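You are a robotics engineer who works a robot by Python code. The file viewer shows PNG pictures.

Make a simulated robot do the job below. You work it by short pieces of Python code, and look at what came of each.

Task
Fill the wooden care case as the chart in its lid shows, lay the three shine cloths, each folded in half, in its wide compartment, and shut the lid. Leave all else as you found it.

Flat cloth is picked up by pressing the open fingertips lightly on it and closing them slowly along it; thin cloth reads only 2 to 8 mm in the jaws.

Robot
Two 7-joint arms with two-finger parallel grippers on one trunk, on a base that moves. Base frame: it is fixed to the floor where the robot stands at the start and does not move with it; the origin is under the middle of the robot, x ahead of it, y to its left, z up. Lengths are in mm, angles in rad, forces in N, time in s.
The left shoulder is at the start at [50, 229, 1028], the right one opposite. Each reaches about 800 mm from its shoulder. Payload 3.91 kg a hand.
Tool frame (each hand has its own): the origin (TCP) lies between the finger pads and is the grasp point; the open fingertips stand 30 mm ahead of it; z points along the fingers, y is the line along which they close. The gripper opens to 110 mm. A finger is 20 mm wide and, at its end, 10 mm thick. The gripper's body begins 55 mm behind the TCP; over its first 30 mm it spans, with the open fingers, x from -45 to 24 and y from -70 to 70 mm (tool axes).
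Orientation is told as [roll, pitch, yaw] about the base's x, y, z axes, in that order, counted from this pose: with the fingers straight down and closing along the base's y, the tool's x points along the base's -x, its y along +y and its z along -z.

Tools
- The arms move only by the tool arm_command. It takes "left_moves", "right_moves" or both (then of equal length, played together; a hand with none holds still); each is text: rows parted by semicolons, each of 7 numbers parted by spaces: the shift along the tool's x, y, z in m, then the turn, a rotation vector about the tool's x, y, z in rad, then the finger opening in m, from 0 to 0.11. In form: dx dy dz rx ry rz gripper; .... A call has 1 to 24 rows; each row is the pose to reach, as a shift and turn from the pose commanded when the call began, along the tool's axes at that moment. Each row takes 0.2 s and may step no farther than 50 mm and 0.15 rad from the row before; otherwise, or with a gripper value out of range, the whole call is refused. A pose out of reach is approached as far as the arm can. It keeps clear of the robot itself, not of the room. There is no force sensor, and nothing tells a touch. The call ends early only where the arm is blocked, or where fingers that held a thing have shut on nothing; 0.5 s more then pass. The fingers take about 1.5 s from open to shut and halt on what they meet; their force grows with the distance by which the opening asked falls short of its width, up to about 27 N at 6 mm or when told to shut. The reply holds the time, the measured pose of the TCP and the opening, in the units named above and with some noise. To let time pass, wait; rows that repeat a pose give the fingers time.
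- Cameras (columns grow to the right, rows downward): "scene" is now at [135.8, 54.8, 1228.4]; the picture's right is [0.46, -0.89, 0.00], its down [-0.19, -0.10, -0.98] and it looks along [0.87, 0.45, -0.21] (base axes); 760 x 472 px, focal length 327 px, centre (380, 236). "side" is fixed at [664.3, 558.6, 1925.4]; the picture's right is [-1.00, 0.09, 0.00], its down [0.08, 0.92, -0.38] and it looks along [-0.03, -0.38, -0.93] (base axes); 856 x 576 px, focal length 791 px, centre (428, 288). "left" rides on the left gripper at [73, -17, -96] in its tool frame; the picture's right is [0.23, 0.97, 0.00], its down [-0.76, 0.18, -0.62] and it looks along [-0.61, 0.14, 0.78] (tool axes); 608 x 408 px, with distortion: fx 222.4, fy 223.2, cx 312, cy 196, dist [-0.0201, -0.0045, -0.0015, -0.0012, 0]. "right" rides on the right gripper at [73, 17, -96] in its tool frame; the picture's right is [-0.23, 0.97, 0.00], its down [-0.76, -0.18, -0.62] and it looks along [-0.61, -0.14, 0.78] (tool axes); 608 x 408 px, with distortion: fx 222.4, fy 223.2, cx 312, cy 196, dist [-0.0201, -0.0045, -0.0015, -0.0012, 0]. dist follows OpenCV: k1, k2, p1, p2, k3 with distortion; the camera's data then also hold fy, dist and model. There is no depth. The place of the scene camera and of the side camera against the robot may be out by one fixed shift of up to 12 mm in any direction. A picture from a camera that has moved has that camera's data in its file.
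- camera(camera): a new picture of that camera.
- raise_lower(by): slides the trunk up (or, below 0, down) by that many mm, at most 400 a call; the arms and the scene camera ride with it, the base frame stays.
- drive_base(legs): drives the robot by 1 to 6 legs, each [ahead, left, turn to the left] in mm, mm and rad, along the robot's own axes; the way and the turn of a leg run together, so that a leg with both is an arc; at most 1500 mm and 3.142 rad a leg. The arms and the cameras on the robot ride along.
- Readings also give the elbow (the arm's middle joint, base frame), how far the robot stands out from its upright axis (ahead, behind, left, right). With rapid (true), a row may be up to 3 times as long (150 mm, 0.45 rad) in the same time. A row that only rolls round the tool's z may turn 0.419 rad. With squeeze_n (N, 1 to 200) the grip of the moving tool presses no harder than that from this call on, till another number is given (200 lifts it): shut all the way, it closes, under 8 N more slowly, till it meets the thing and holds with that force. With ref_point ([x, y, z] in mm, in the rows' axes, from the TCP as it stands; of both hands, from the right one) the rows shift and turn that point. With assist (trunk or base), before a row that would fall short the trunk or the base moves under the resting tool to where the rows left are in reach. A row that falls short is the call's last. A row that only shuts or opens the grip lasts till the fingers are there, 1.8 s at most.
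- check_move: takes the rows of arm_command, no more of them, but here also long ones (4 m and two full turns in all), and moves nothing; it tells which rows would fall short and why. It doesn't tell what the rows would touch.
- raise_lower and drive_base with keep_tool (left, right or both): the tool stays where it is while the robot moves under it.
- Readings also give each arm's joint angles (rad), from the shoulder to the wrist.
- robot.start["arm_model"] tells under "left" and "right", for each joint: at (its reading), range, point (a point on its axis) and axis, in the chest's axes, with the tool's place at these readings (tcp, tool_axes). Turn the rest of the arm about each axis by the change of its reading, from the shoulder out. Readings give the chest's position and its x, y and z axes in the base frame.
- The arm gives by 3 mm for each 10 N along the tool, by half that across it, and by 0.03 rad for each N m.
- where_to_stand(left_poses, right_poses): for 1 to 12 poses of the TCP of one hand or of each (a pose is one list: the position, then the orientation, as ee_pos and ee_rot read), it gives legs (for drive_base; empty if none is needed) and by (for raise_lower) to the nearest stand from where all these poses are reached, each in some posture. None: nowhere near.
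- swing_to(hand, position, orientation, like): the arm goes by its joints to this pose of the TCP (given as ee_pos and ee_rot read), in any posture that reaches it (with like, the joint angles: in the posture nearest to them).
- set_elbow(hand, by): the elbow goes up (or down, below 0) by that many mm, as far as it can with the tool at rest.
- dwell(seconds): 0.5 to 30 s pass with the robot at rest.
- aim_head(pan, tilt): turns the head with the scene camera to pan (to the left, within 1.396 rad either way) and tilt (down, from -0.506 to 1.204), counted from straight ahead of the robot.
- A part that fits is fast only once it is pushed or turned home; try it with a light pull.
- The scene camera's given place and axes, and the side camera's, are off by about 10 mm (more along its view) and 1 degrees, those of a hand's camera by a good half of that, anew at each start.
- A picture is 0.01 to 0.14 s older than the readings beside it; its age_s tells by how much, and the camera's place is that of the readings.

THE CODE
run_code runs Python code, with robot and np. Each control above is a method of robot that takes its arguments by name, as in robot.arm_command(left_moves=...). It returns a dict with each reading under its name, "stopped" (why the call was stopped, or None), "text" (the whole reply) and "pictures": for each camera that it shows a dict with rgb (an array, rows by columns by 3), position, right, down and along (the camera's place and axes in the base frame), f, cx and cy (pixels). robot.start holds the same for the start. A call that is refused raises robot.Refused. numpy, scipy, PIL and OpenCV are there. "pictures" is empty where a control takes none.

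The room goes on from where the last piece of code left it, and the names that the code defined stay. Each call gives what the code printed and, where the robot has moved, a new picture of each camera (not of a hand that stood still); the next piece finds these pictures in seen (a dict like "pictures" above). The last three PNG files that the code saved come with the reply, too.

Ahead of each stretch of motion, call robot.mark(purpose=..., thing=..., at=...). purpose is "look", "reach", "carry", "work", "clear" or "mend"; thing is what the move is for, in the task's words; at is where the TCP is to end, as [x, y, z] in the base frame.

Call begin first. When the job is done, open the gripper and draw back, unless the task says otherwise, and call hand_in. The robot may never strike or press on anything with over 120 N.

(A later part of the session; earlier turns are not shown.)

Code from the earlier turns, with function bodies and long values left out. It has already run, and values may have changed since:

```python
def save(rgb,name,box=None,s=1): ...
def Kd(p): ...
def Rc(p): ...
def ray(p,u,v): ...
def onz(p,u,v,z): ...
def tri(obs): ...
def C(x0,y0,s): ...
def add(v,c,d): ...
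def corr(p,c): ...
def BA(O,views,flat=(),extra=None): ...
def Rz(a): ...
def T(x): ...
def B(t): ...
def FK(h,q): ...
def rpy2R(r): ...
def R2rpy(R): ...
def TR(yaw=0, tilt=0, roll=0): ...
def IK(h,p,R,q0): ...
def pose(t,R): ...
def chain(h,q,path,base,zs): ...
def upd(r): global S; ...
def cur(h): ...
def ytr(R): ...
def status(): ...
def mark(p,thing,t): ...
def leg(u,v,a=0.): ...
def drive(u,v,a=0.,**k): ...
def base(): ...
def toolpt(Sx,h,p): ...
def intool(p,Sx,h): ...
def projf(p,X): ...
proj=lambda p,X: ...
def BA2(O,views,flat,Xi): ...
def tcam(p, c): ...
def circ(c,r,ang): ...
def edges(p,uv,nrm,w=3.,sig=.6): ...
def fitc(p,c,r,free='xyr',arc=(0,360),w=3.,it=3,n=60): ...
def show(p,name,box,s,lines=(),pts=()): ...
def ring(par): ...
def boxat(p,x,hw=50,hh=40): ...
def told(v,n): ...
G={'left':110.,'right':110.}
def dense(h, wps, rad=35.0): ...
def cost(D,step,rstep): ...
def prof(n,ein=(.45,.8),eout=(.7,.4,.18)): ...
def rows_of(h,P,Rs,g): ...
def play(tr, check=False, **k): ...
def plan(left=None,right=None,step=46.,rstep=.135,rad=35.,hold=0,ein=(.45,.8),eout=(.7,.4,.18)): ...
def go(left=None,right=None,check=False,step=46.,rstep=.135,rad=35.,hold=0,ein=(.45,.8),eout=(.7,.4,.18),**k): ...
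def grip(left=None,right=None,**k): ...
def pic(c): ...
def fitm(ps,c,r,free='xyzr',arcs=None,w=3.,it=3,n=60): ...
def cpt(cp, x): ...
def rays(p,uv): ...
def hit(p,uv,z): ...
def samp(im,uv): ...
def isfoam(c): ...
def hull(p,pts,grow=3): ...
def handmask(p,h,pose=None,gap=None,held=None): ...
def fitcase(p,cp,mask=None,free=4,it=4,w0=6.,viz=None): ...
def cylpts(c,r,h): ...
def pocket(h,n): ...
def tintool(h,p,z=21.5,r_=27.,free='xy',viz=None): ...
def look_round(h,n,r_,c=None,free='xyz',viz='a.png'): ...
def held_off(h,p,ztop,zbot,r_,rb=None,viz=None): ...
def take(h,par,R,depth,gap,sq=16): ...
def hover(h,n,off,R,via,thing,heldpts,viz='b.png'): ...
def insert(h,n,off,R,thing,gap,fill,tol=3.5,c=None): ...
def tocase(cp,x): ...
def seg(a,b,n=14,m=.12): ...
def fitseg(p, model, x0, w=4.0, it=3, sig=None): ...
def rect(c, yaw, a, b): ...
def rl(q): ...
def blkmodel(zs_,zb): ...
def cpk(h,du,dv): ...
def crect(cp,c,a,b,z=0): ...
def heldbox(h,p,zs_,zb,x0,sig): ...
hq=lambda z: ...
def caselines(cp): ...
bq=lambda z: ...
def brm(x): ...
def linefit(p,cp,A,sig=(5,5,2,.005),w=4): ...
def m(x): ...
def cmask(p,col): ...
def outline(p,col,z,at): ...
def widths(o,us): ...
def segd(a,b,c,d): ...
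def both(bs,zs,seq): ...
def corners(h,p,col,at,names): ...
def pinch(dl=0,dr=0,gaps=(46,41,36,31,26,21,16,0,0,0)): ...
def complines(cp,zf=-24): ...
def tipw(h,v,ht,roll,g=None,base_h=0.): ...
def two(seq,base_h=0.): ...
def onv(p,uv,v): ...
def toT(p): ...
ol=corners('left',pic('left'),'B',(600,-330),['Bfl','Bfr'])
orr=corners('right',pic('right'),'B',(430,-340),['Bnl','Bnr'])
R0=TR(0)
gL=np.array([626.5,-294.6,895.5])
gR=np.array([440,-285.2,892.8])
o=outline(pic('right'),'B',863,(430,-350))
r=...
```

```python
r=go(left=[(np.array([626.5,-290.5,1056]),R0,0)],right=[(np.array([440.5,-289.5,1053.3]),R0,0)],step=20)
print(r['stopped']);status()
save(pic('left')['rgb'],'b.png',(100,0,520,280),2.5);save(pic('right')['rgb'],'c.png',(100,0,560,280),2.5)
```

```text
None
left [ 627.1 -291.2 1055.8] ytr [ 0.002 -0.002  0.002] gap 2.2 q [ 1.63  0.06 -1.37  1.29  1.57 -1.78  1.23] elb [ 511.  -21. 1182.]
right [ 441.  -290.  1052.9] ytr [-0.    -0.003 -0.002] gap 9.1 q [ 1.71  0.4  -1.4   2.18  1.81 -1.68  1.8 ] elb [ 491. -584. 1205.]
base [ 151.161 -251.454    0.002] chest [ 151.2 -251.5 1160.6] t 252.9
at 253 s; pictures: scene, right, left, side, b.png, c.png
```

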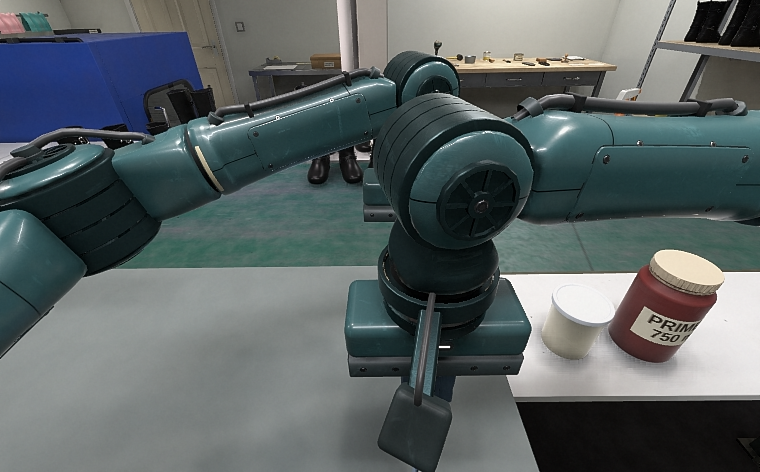

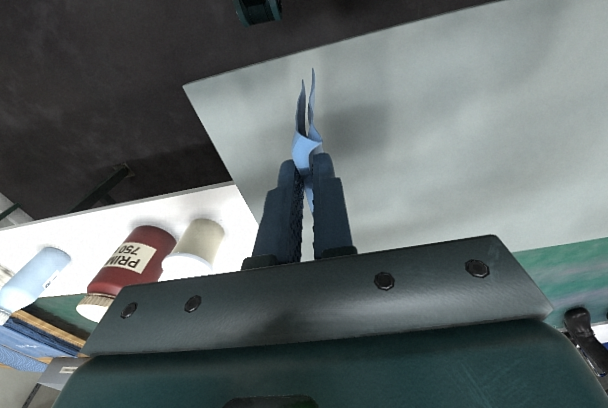

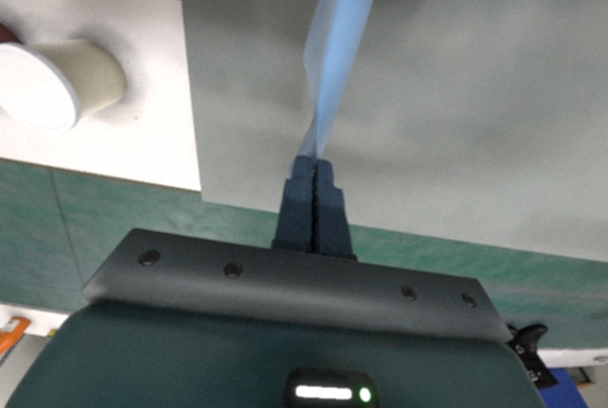

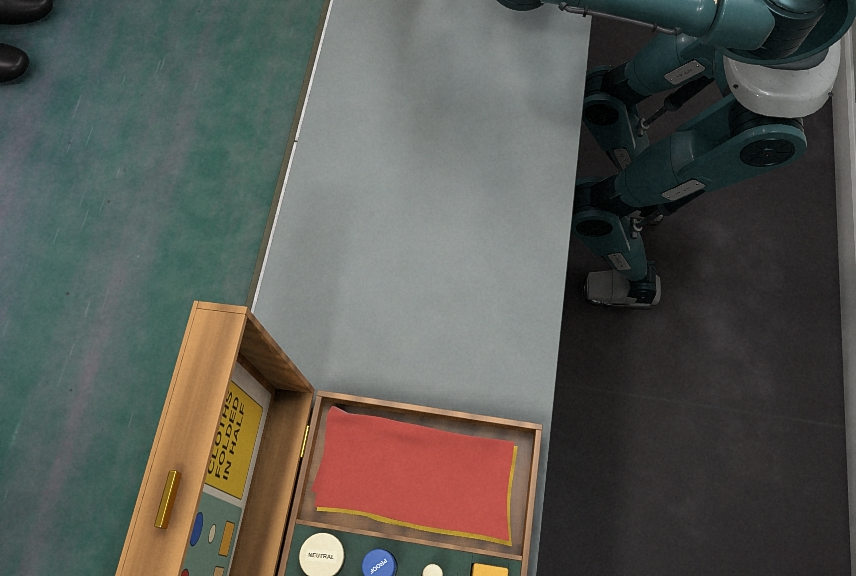

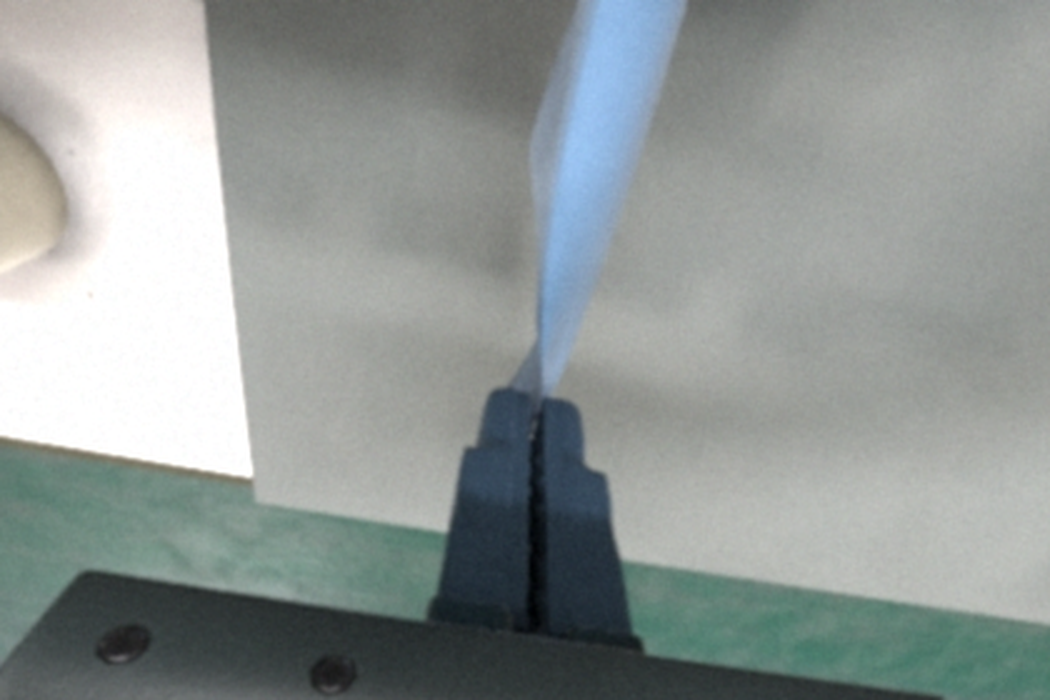

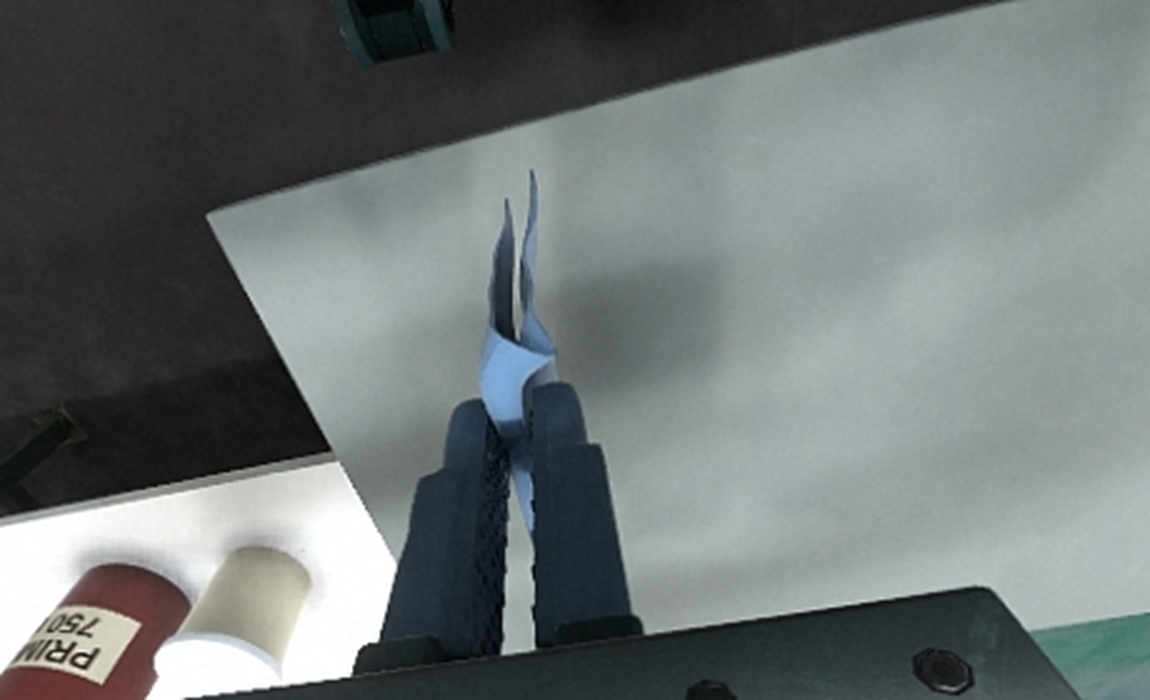

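```python
UU={'left':647.3,'right':461.5};DVh={'left':-1,'right':.5}
mark('carry','blue shine cloth',two([(505,11,.42)],4.)[1][0][0])
r=drive(150,545);print(r['stopped']);status()
p=pic('side');c=projf(p,np.array([550,550,900.]))[0]
save(p['rgb'],'a.png',(int(c[0]-130),int(c[1]-130),int(c[0]+130),int(c[1]+100)),4)
save(pic('right')['rgb'],'c.png',(100,0,560,280),2.5)
```

```text
None
left [ 625.6  497.7 1055.3] ytr [ 0.002 -0.002  0.002] gap 2.2 q [ 1.63  0.06 -1.37  1.29  1.57 -1.78  1.23] elb [ 510.  768. 1182.]
right [ 439.8  499.  1052.6] ytr [-0.002 -0.003 -0.002] gap 9.1 q [ 1.71  0.4  -1.4   2.18  1.81 -1.68  1.8 ] elb [ 489.  204. 1205.]
base [149.828 538.243   0.001] chest [ 149.8  538.2 1160.5] t 260.3
at 261 s; pictures: scene, right, left, side, a.png, c.png
```

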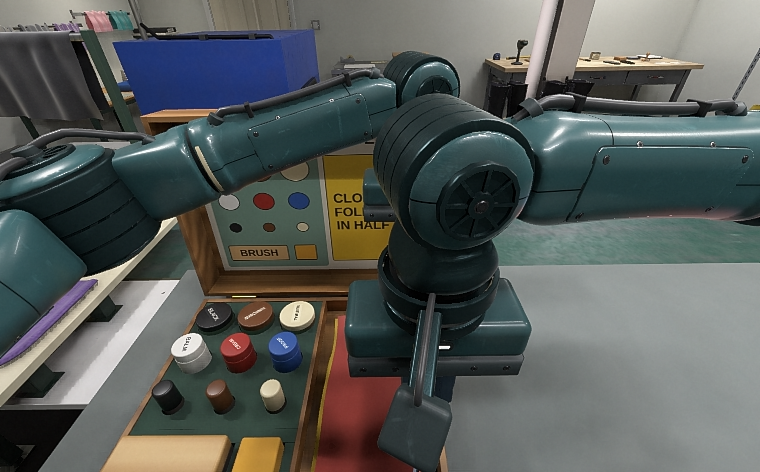

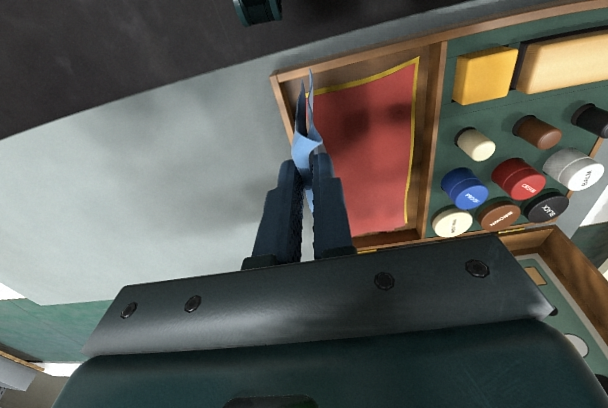

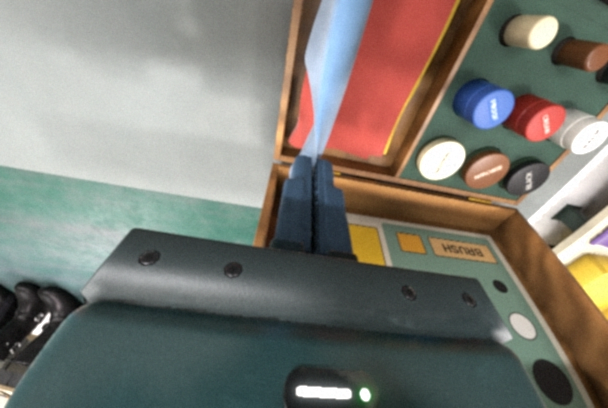

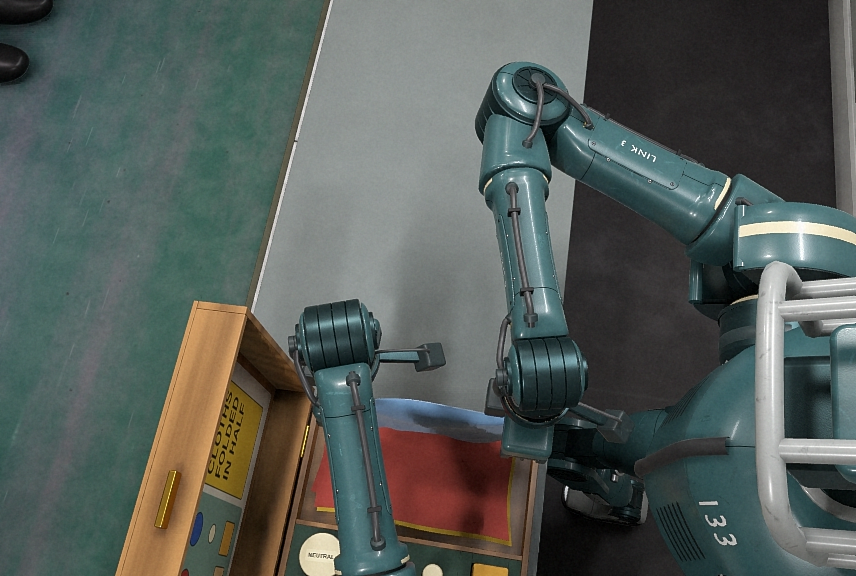

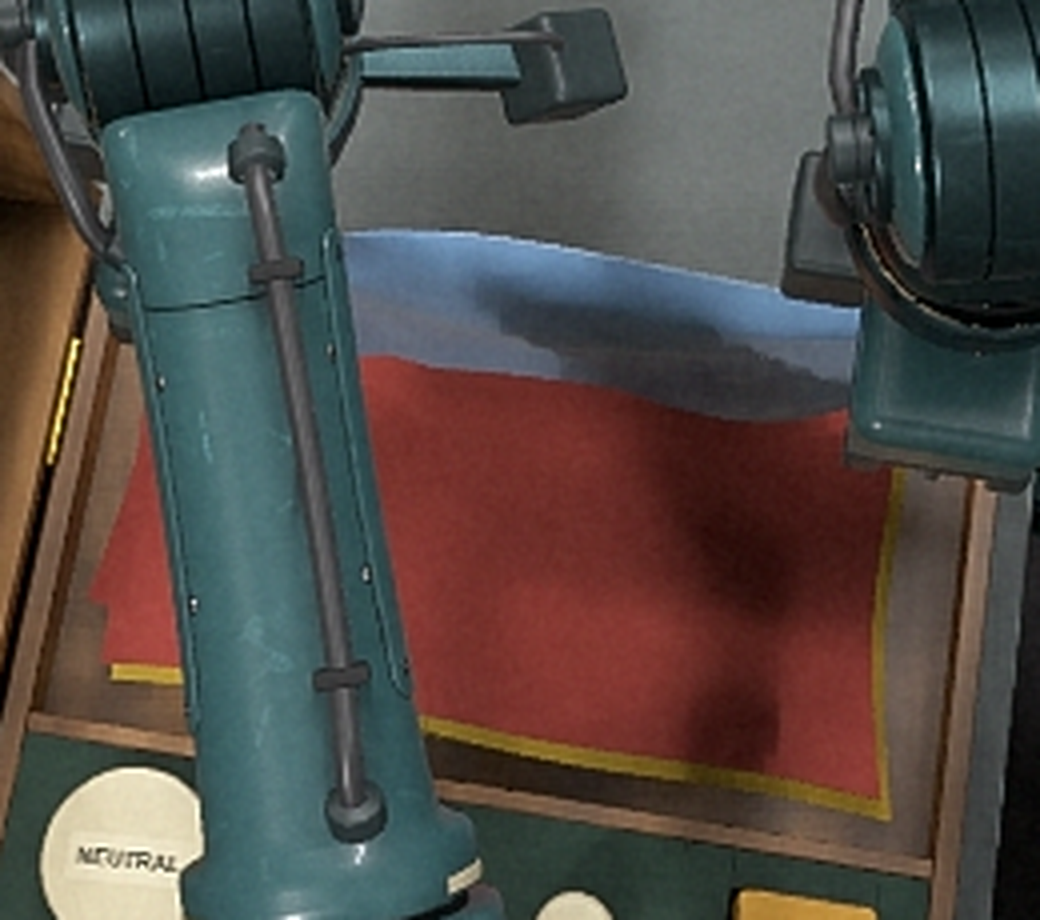

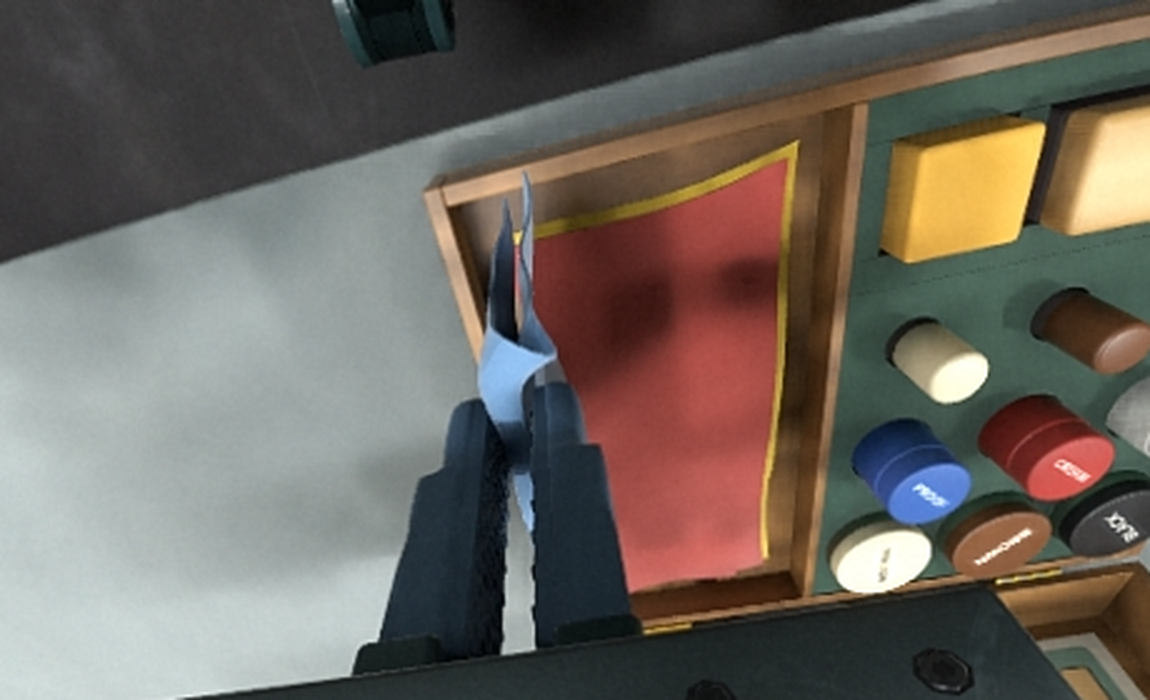

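```python
p=pic('right');print(hit(p,[[310.8,68.8],[302.8,79.2]],915).round(1))
UU={'left':647.5,'right':461.0}
r=go(*two([(612,146,0),(623,120,0)],4.),step=24,rad=25);print(r['stopped']);status()
p=pic('side');c=projf(p,np.array([550,590,900.]))[0]
save(p['rgb'],'a.png',(int(c[0]-130),int(c[1]-110),int(c[0]+130),min(576,int(c[1]+90))),4)
save(pic('left')['rgb'],'b.png',(100,0,520,280),2.5);save(pic('right')['rgb'],'c.png',(100,0,560,280),2.5)
```

```text
[[401.  508.6 915. ]
 [407.6 499.3 915. ]]
None
left [ 647.4  621.  1026.1] ytr [0.002 0.002 0.002] gap 2.2 q [ 1.6   0.42 -1.44  1.5   1.59 -1.72  1.09] elb [ 491.  874. 1172.]
right [ 461.3  623.5 1022.9] ytr [-0.002 -0.005 -0.002] gap 9.1 q [ 1.68  0.   -1.49  1.79  1.7  -1.62  1.79] elb [ 508.  328. 1195.]
base [149.884 537.637   0.001] chest [ 149.9  537.6 1159. ] t 263.6
at 264 s; pictures: scene, right, left, side, a.png, b.png, c.png
```

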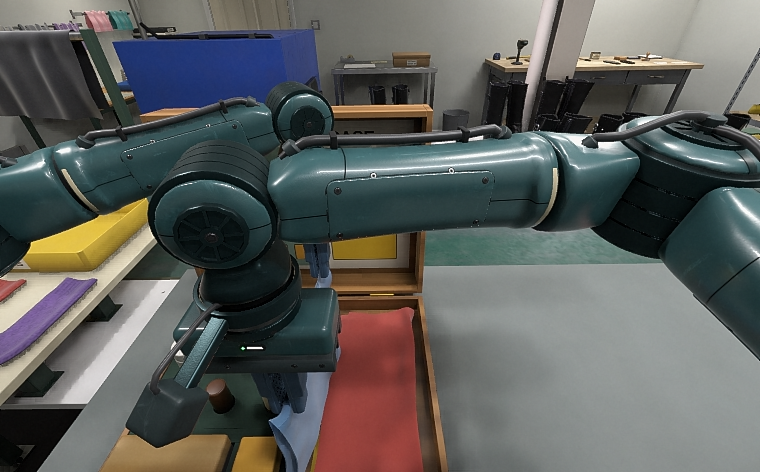

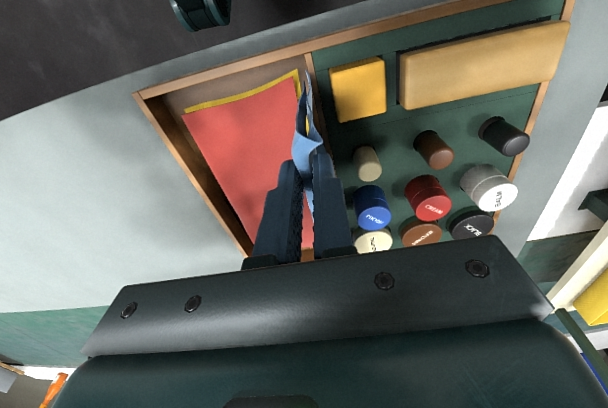

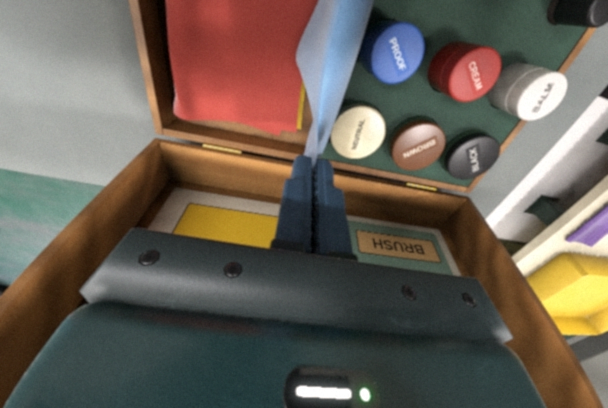

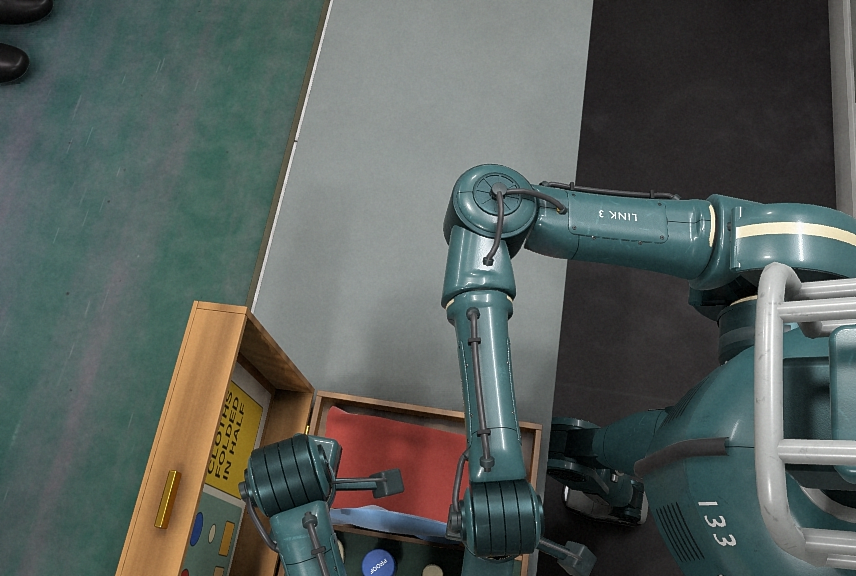

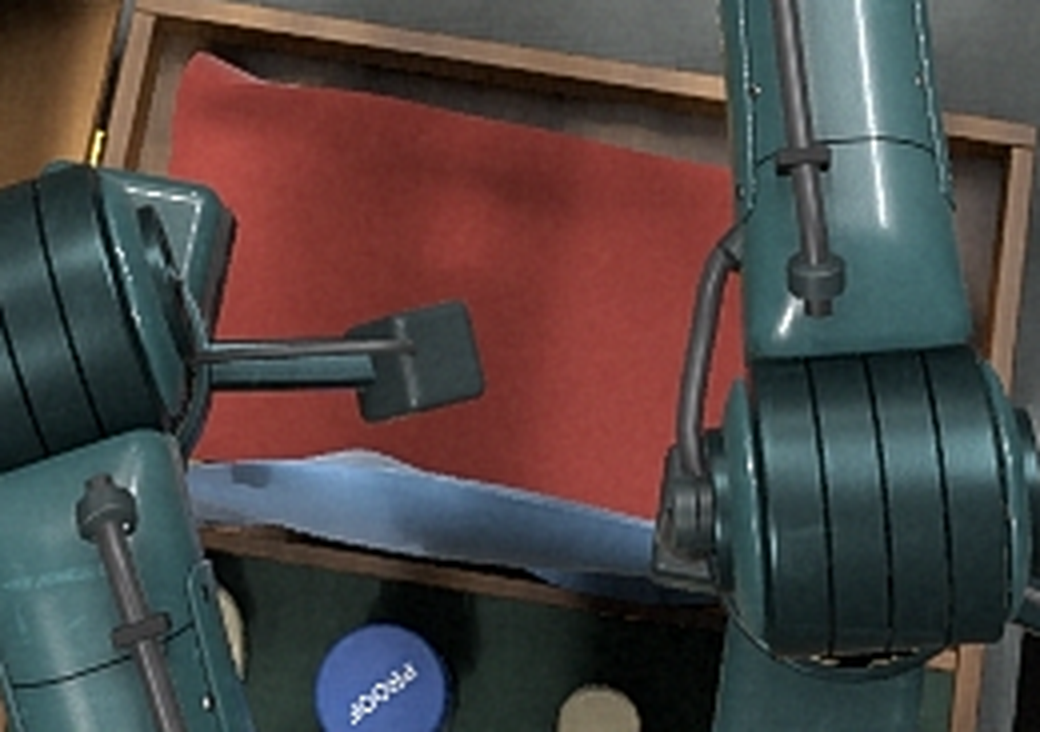

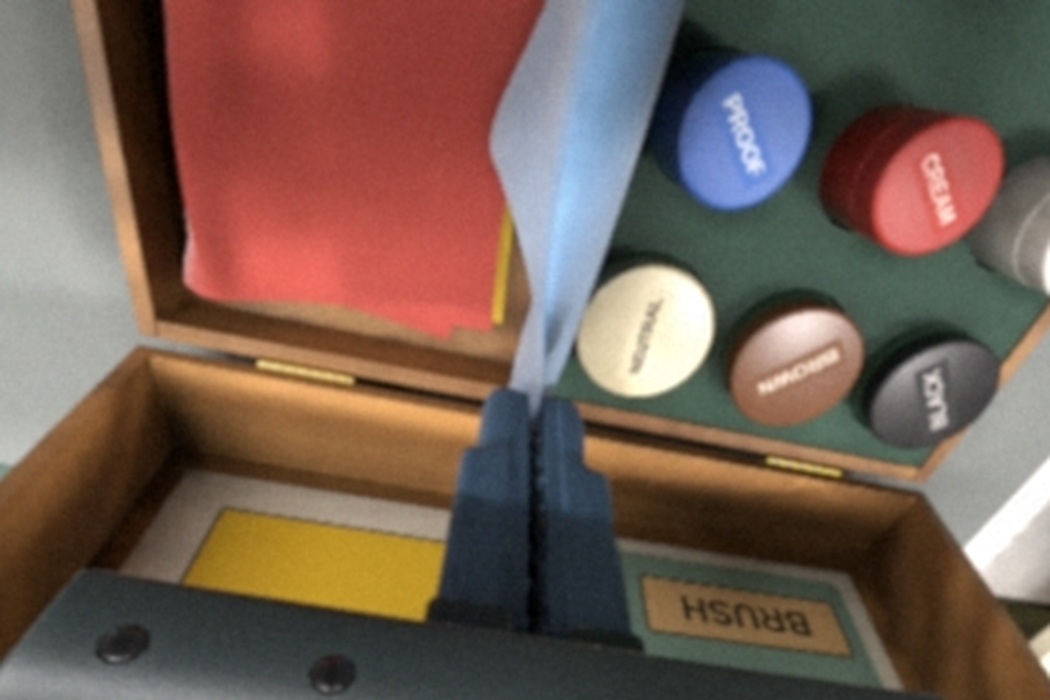

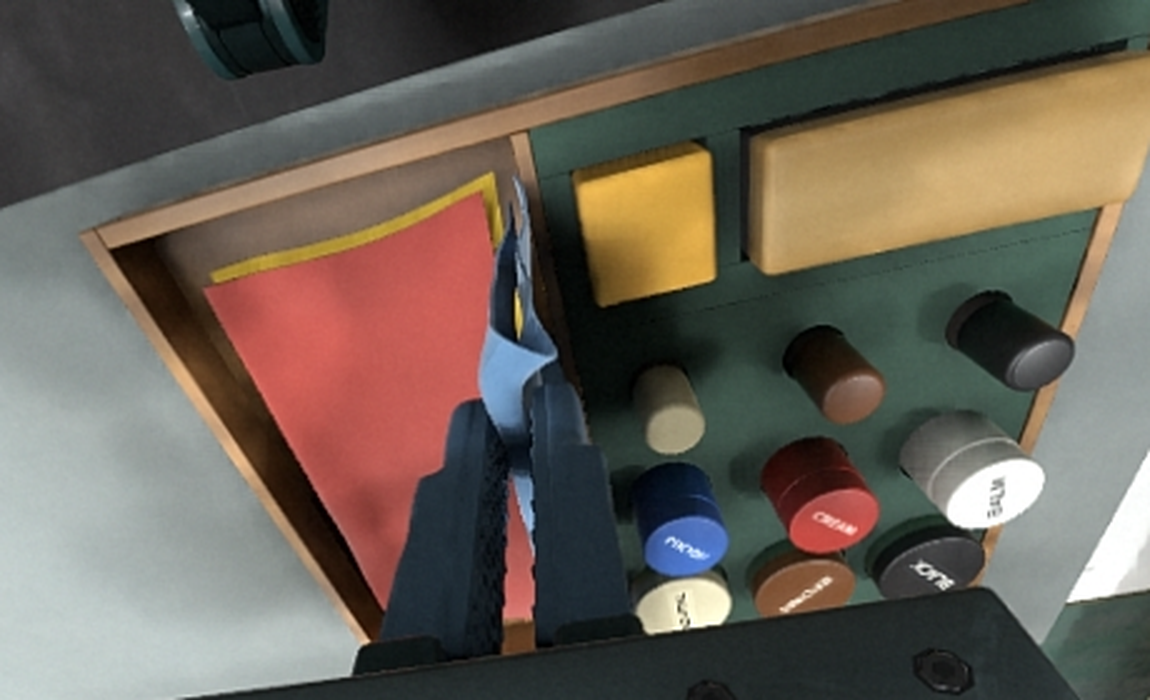

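```python
r=go(*two([(609,104,0),(592,93,.06),(562,63,.2),(532,33,.34),(506,12,.42)],4.),step=12,rad=20);print(r['stopped']);status()
p=pic('side');c=projf(p,np.array([550,550,875.]))[0]
save(p['rgb'],'a.png',(int(c[0]-120),int(c[1]-110),int(c[0]+130),min(576,int(c[1]+100))),4)
save(pic('left')['rgb'],'b.png',(200,0,560,280),3);save(pic('right')['rgb'],'c.png',(180,0,560,280),3)
```

```text
None
left [646.9 493.6 915.7] ytr [-0.002 -0.001  0.415] gap 2.2 q [ 1.48 -0.24 -1.7   0.85  1.38 -1.8   1.09] elb [ 494.  672. 1131.]
right [460.9 494.3 913.1] ytr [0.003 0.003 0.422] gap 9.1 q [ 1.33  0.73 -1.61  2.28  1.31 -1.12  1.55] elb [ 437.  117. 1102.]
base [149.955 537.759   0.001] chest [ 150.   537.8 1161.4] t 267.6
at 268 s; pictures: scene, right, left, side, a.png, b.png, c.png
```

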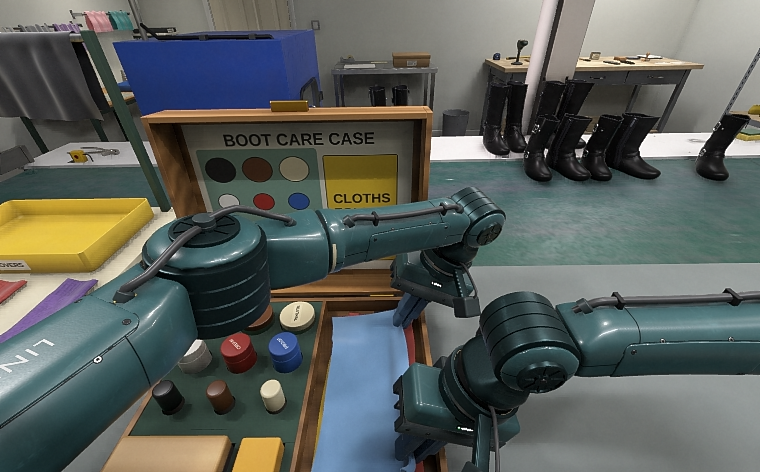

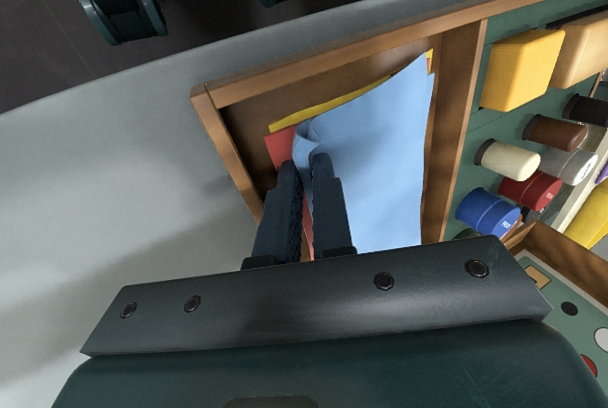

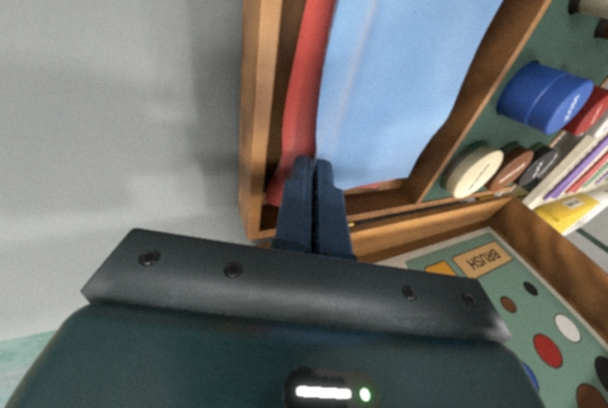

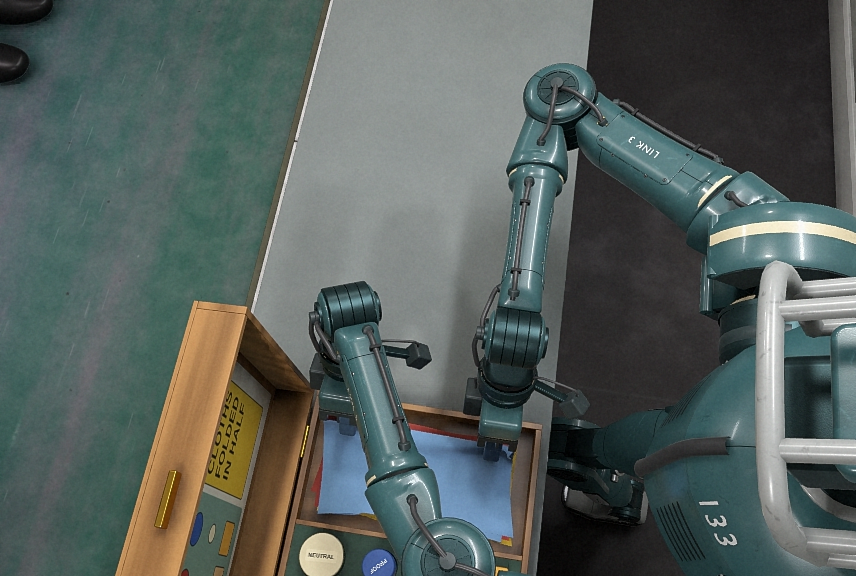

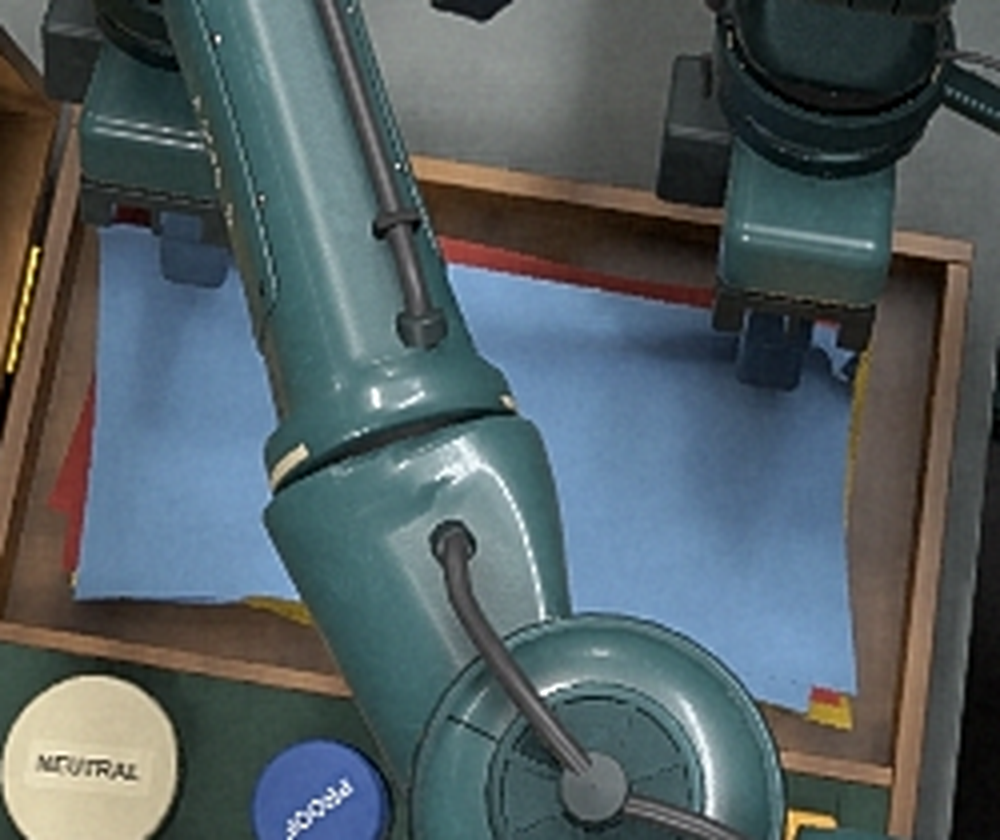

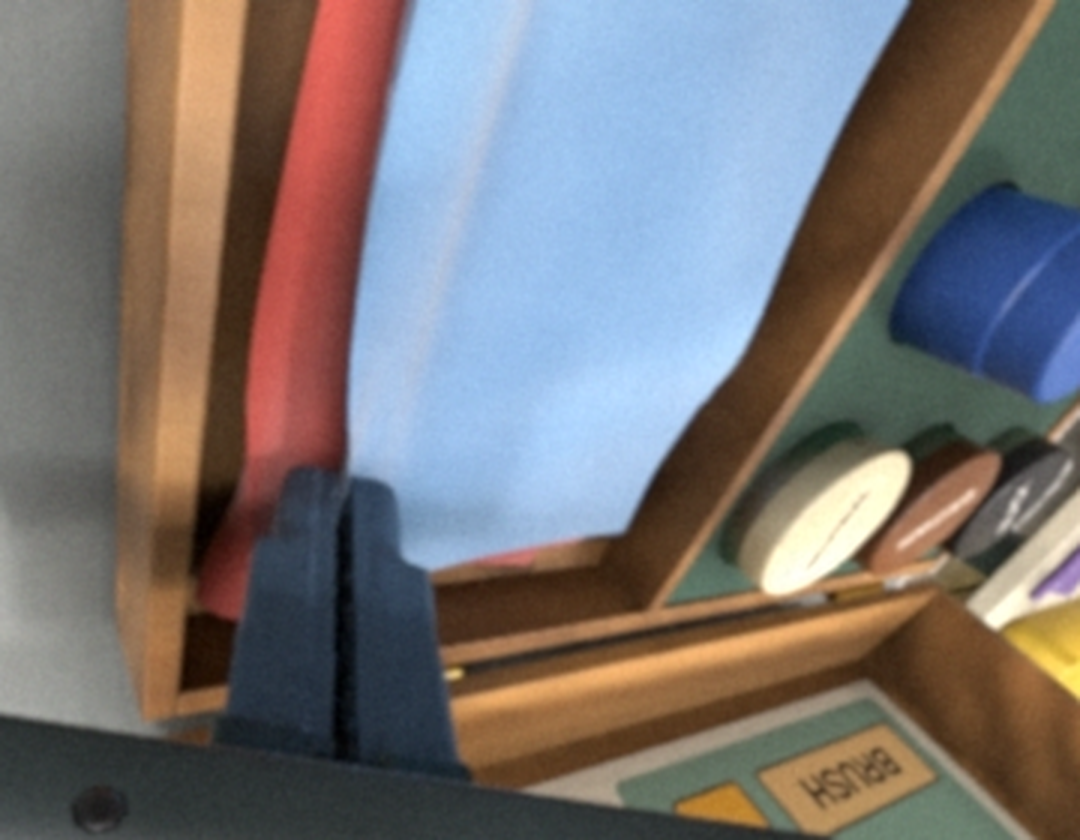

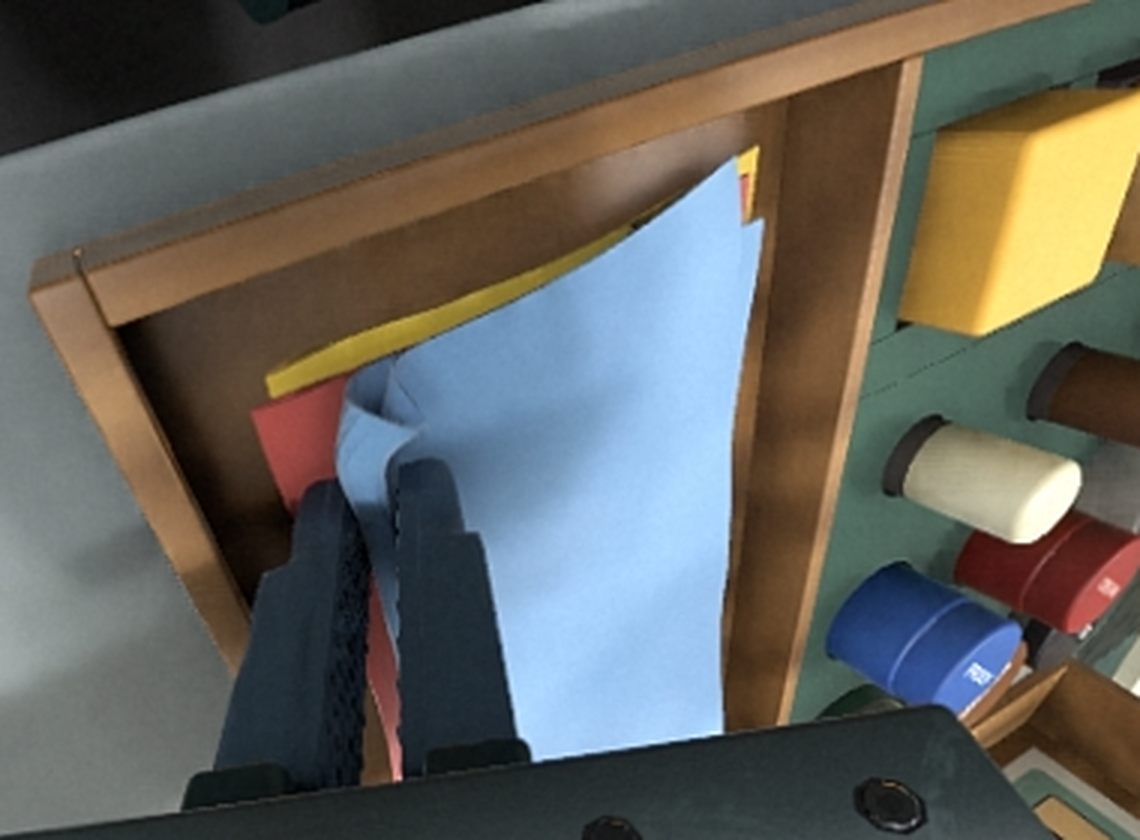

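```python
W=two([(494,40,.38,None),(503,95,0.1,22)],4.)
mark('clear','blue shine cloth',W[1][-1][0])
grip(14,20)
go(*W,step=20,rad=20)
status()
p=pic('side');c=projf(p,np.array([550,550,875.]))[0]
save(p['rgb'],'a.png',(int(c[0]-120),int(c[1]-110),int(c[0]+130),min(576,int(c[1]+100))),4)
save(pic('left')['rgb'],'b.png',(200,0,560,280),3);save(pic('right')['rgb'],'c.png',(180,0,560,280),3)
for cam in('left','right'):
    p=pic(cam)
    try:
        o=outline(p,'B',876,(560,570) if cam!='left' else (640,560))
        print(cam,'u',o[:,0].min().round(1),o[:,0].max().round(1));widths(o,[435,460,500,550,600,630,650,665,675])
    except Exception as e: print(cam,e)
```

```text
left [ 647.5  498.4 1000.8] ytr [-0.004  0.002  0.104] gap 21.6 q [ 1.59 -0.01 -1.5   1.15  1.52 -1.74  1.15] elb [ 510.  745. 1168.]
right [460.8 500.5 998.9] ytr [-0.004  0.002  0.103] gap 19.9 q [ 1.63  0.49 -1.52  2.2   1.64 -1.5   1.72] elb [ 483.  181. 1178.]
base [149.614 537.876   0.001] chest [ 149.6  537.9 1160.4] t 269.9
left u 530.3 689.7
  u 550 v 524.1 613.7 mid 568.9 w 89.6
  u 600 v 493.3 618.2 mid 555.7 w 124.9
  u 630 v 494.7 615.9 mid 555.3 w 121.2
  u 650 v 495.3 618.7 mid 557.0 w 123.4
  u 665 v 497.0 620.6 mid 558.8 w 123.6
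  u 675 v 497.6 558.0 mid 527.8 w 60.4
right u 421.6 677.0
  u 435 v 494.4 616.7 mid 555.6 w 122.3
  u 460 v 493.3 615.0 mid 554.2 w 121.7
  u 500 v 492.3 611.6 mid 551.9 w 119.3
  u 550 v 492.6 614.4 mid 553.5 w 121.8
  u 600 v 494.4 615.3 mid 554.9 w 120.8
  u 630 v 496.1 615.1 mid 555.6 w 119.0
  u 650 v 553.1 615.8 mid 584.4 w 62.7
  u 665 v 555.0 619.5 mid 587.3 w 64.5
  u 675 v 559.2 618.3 mid 588.7 w 59.1
at 270 s; pictures: scene, right, left, side, a.png, b.png, c.png
```

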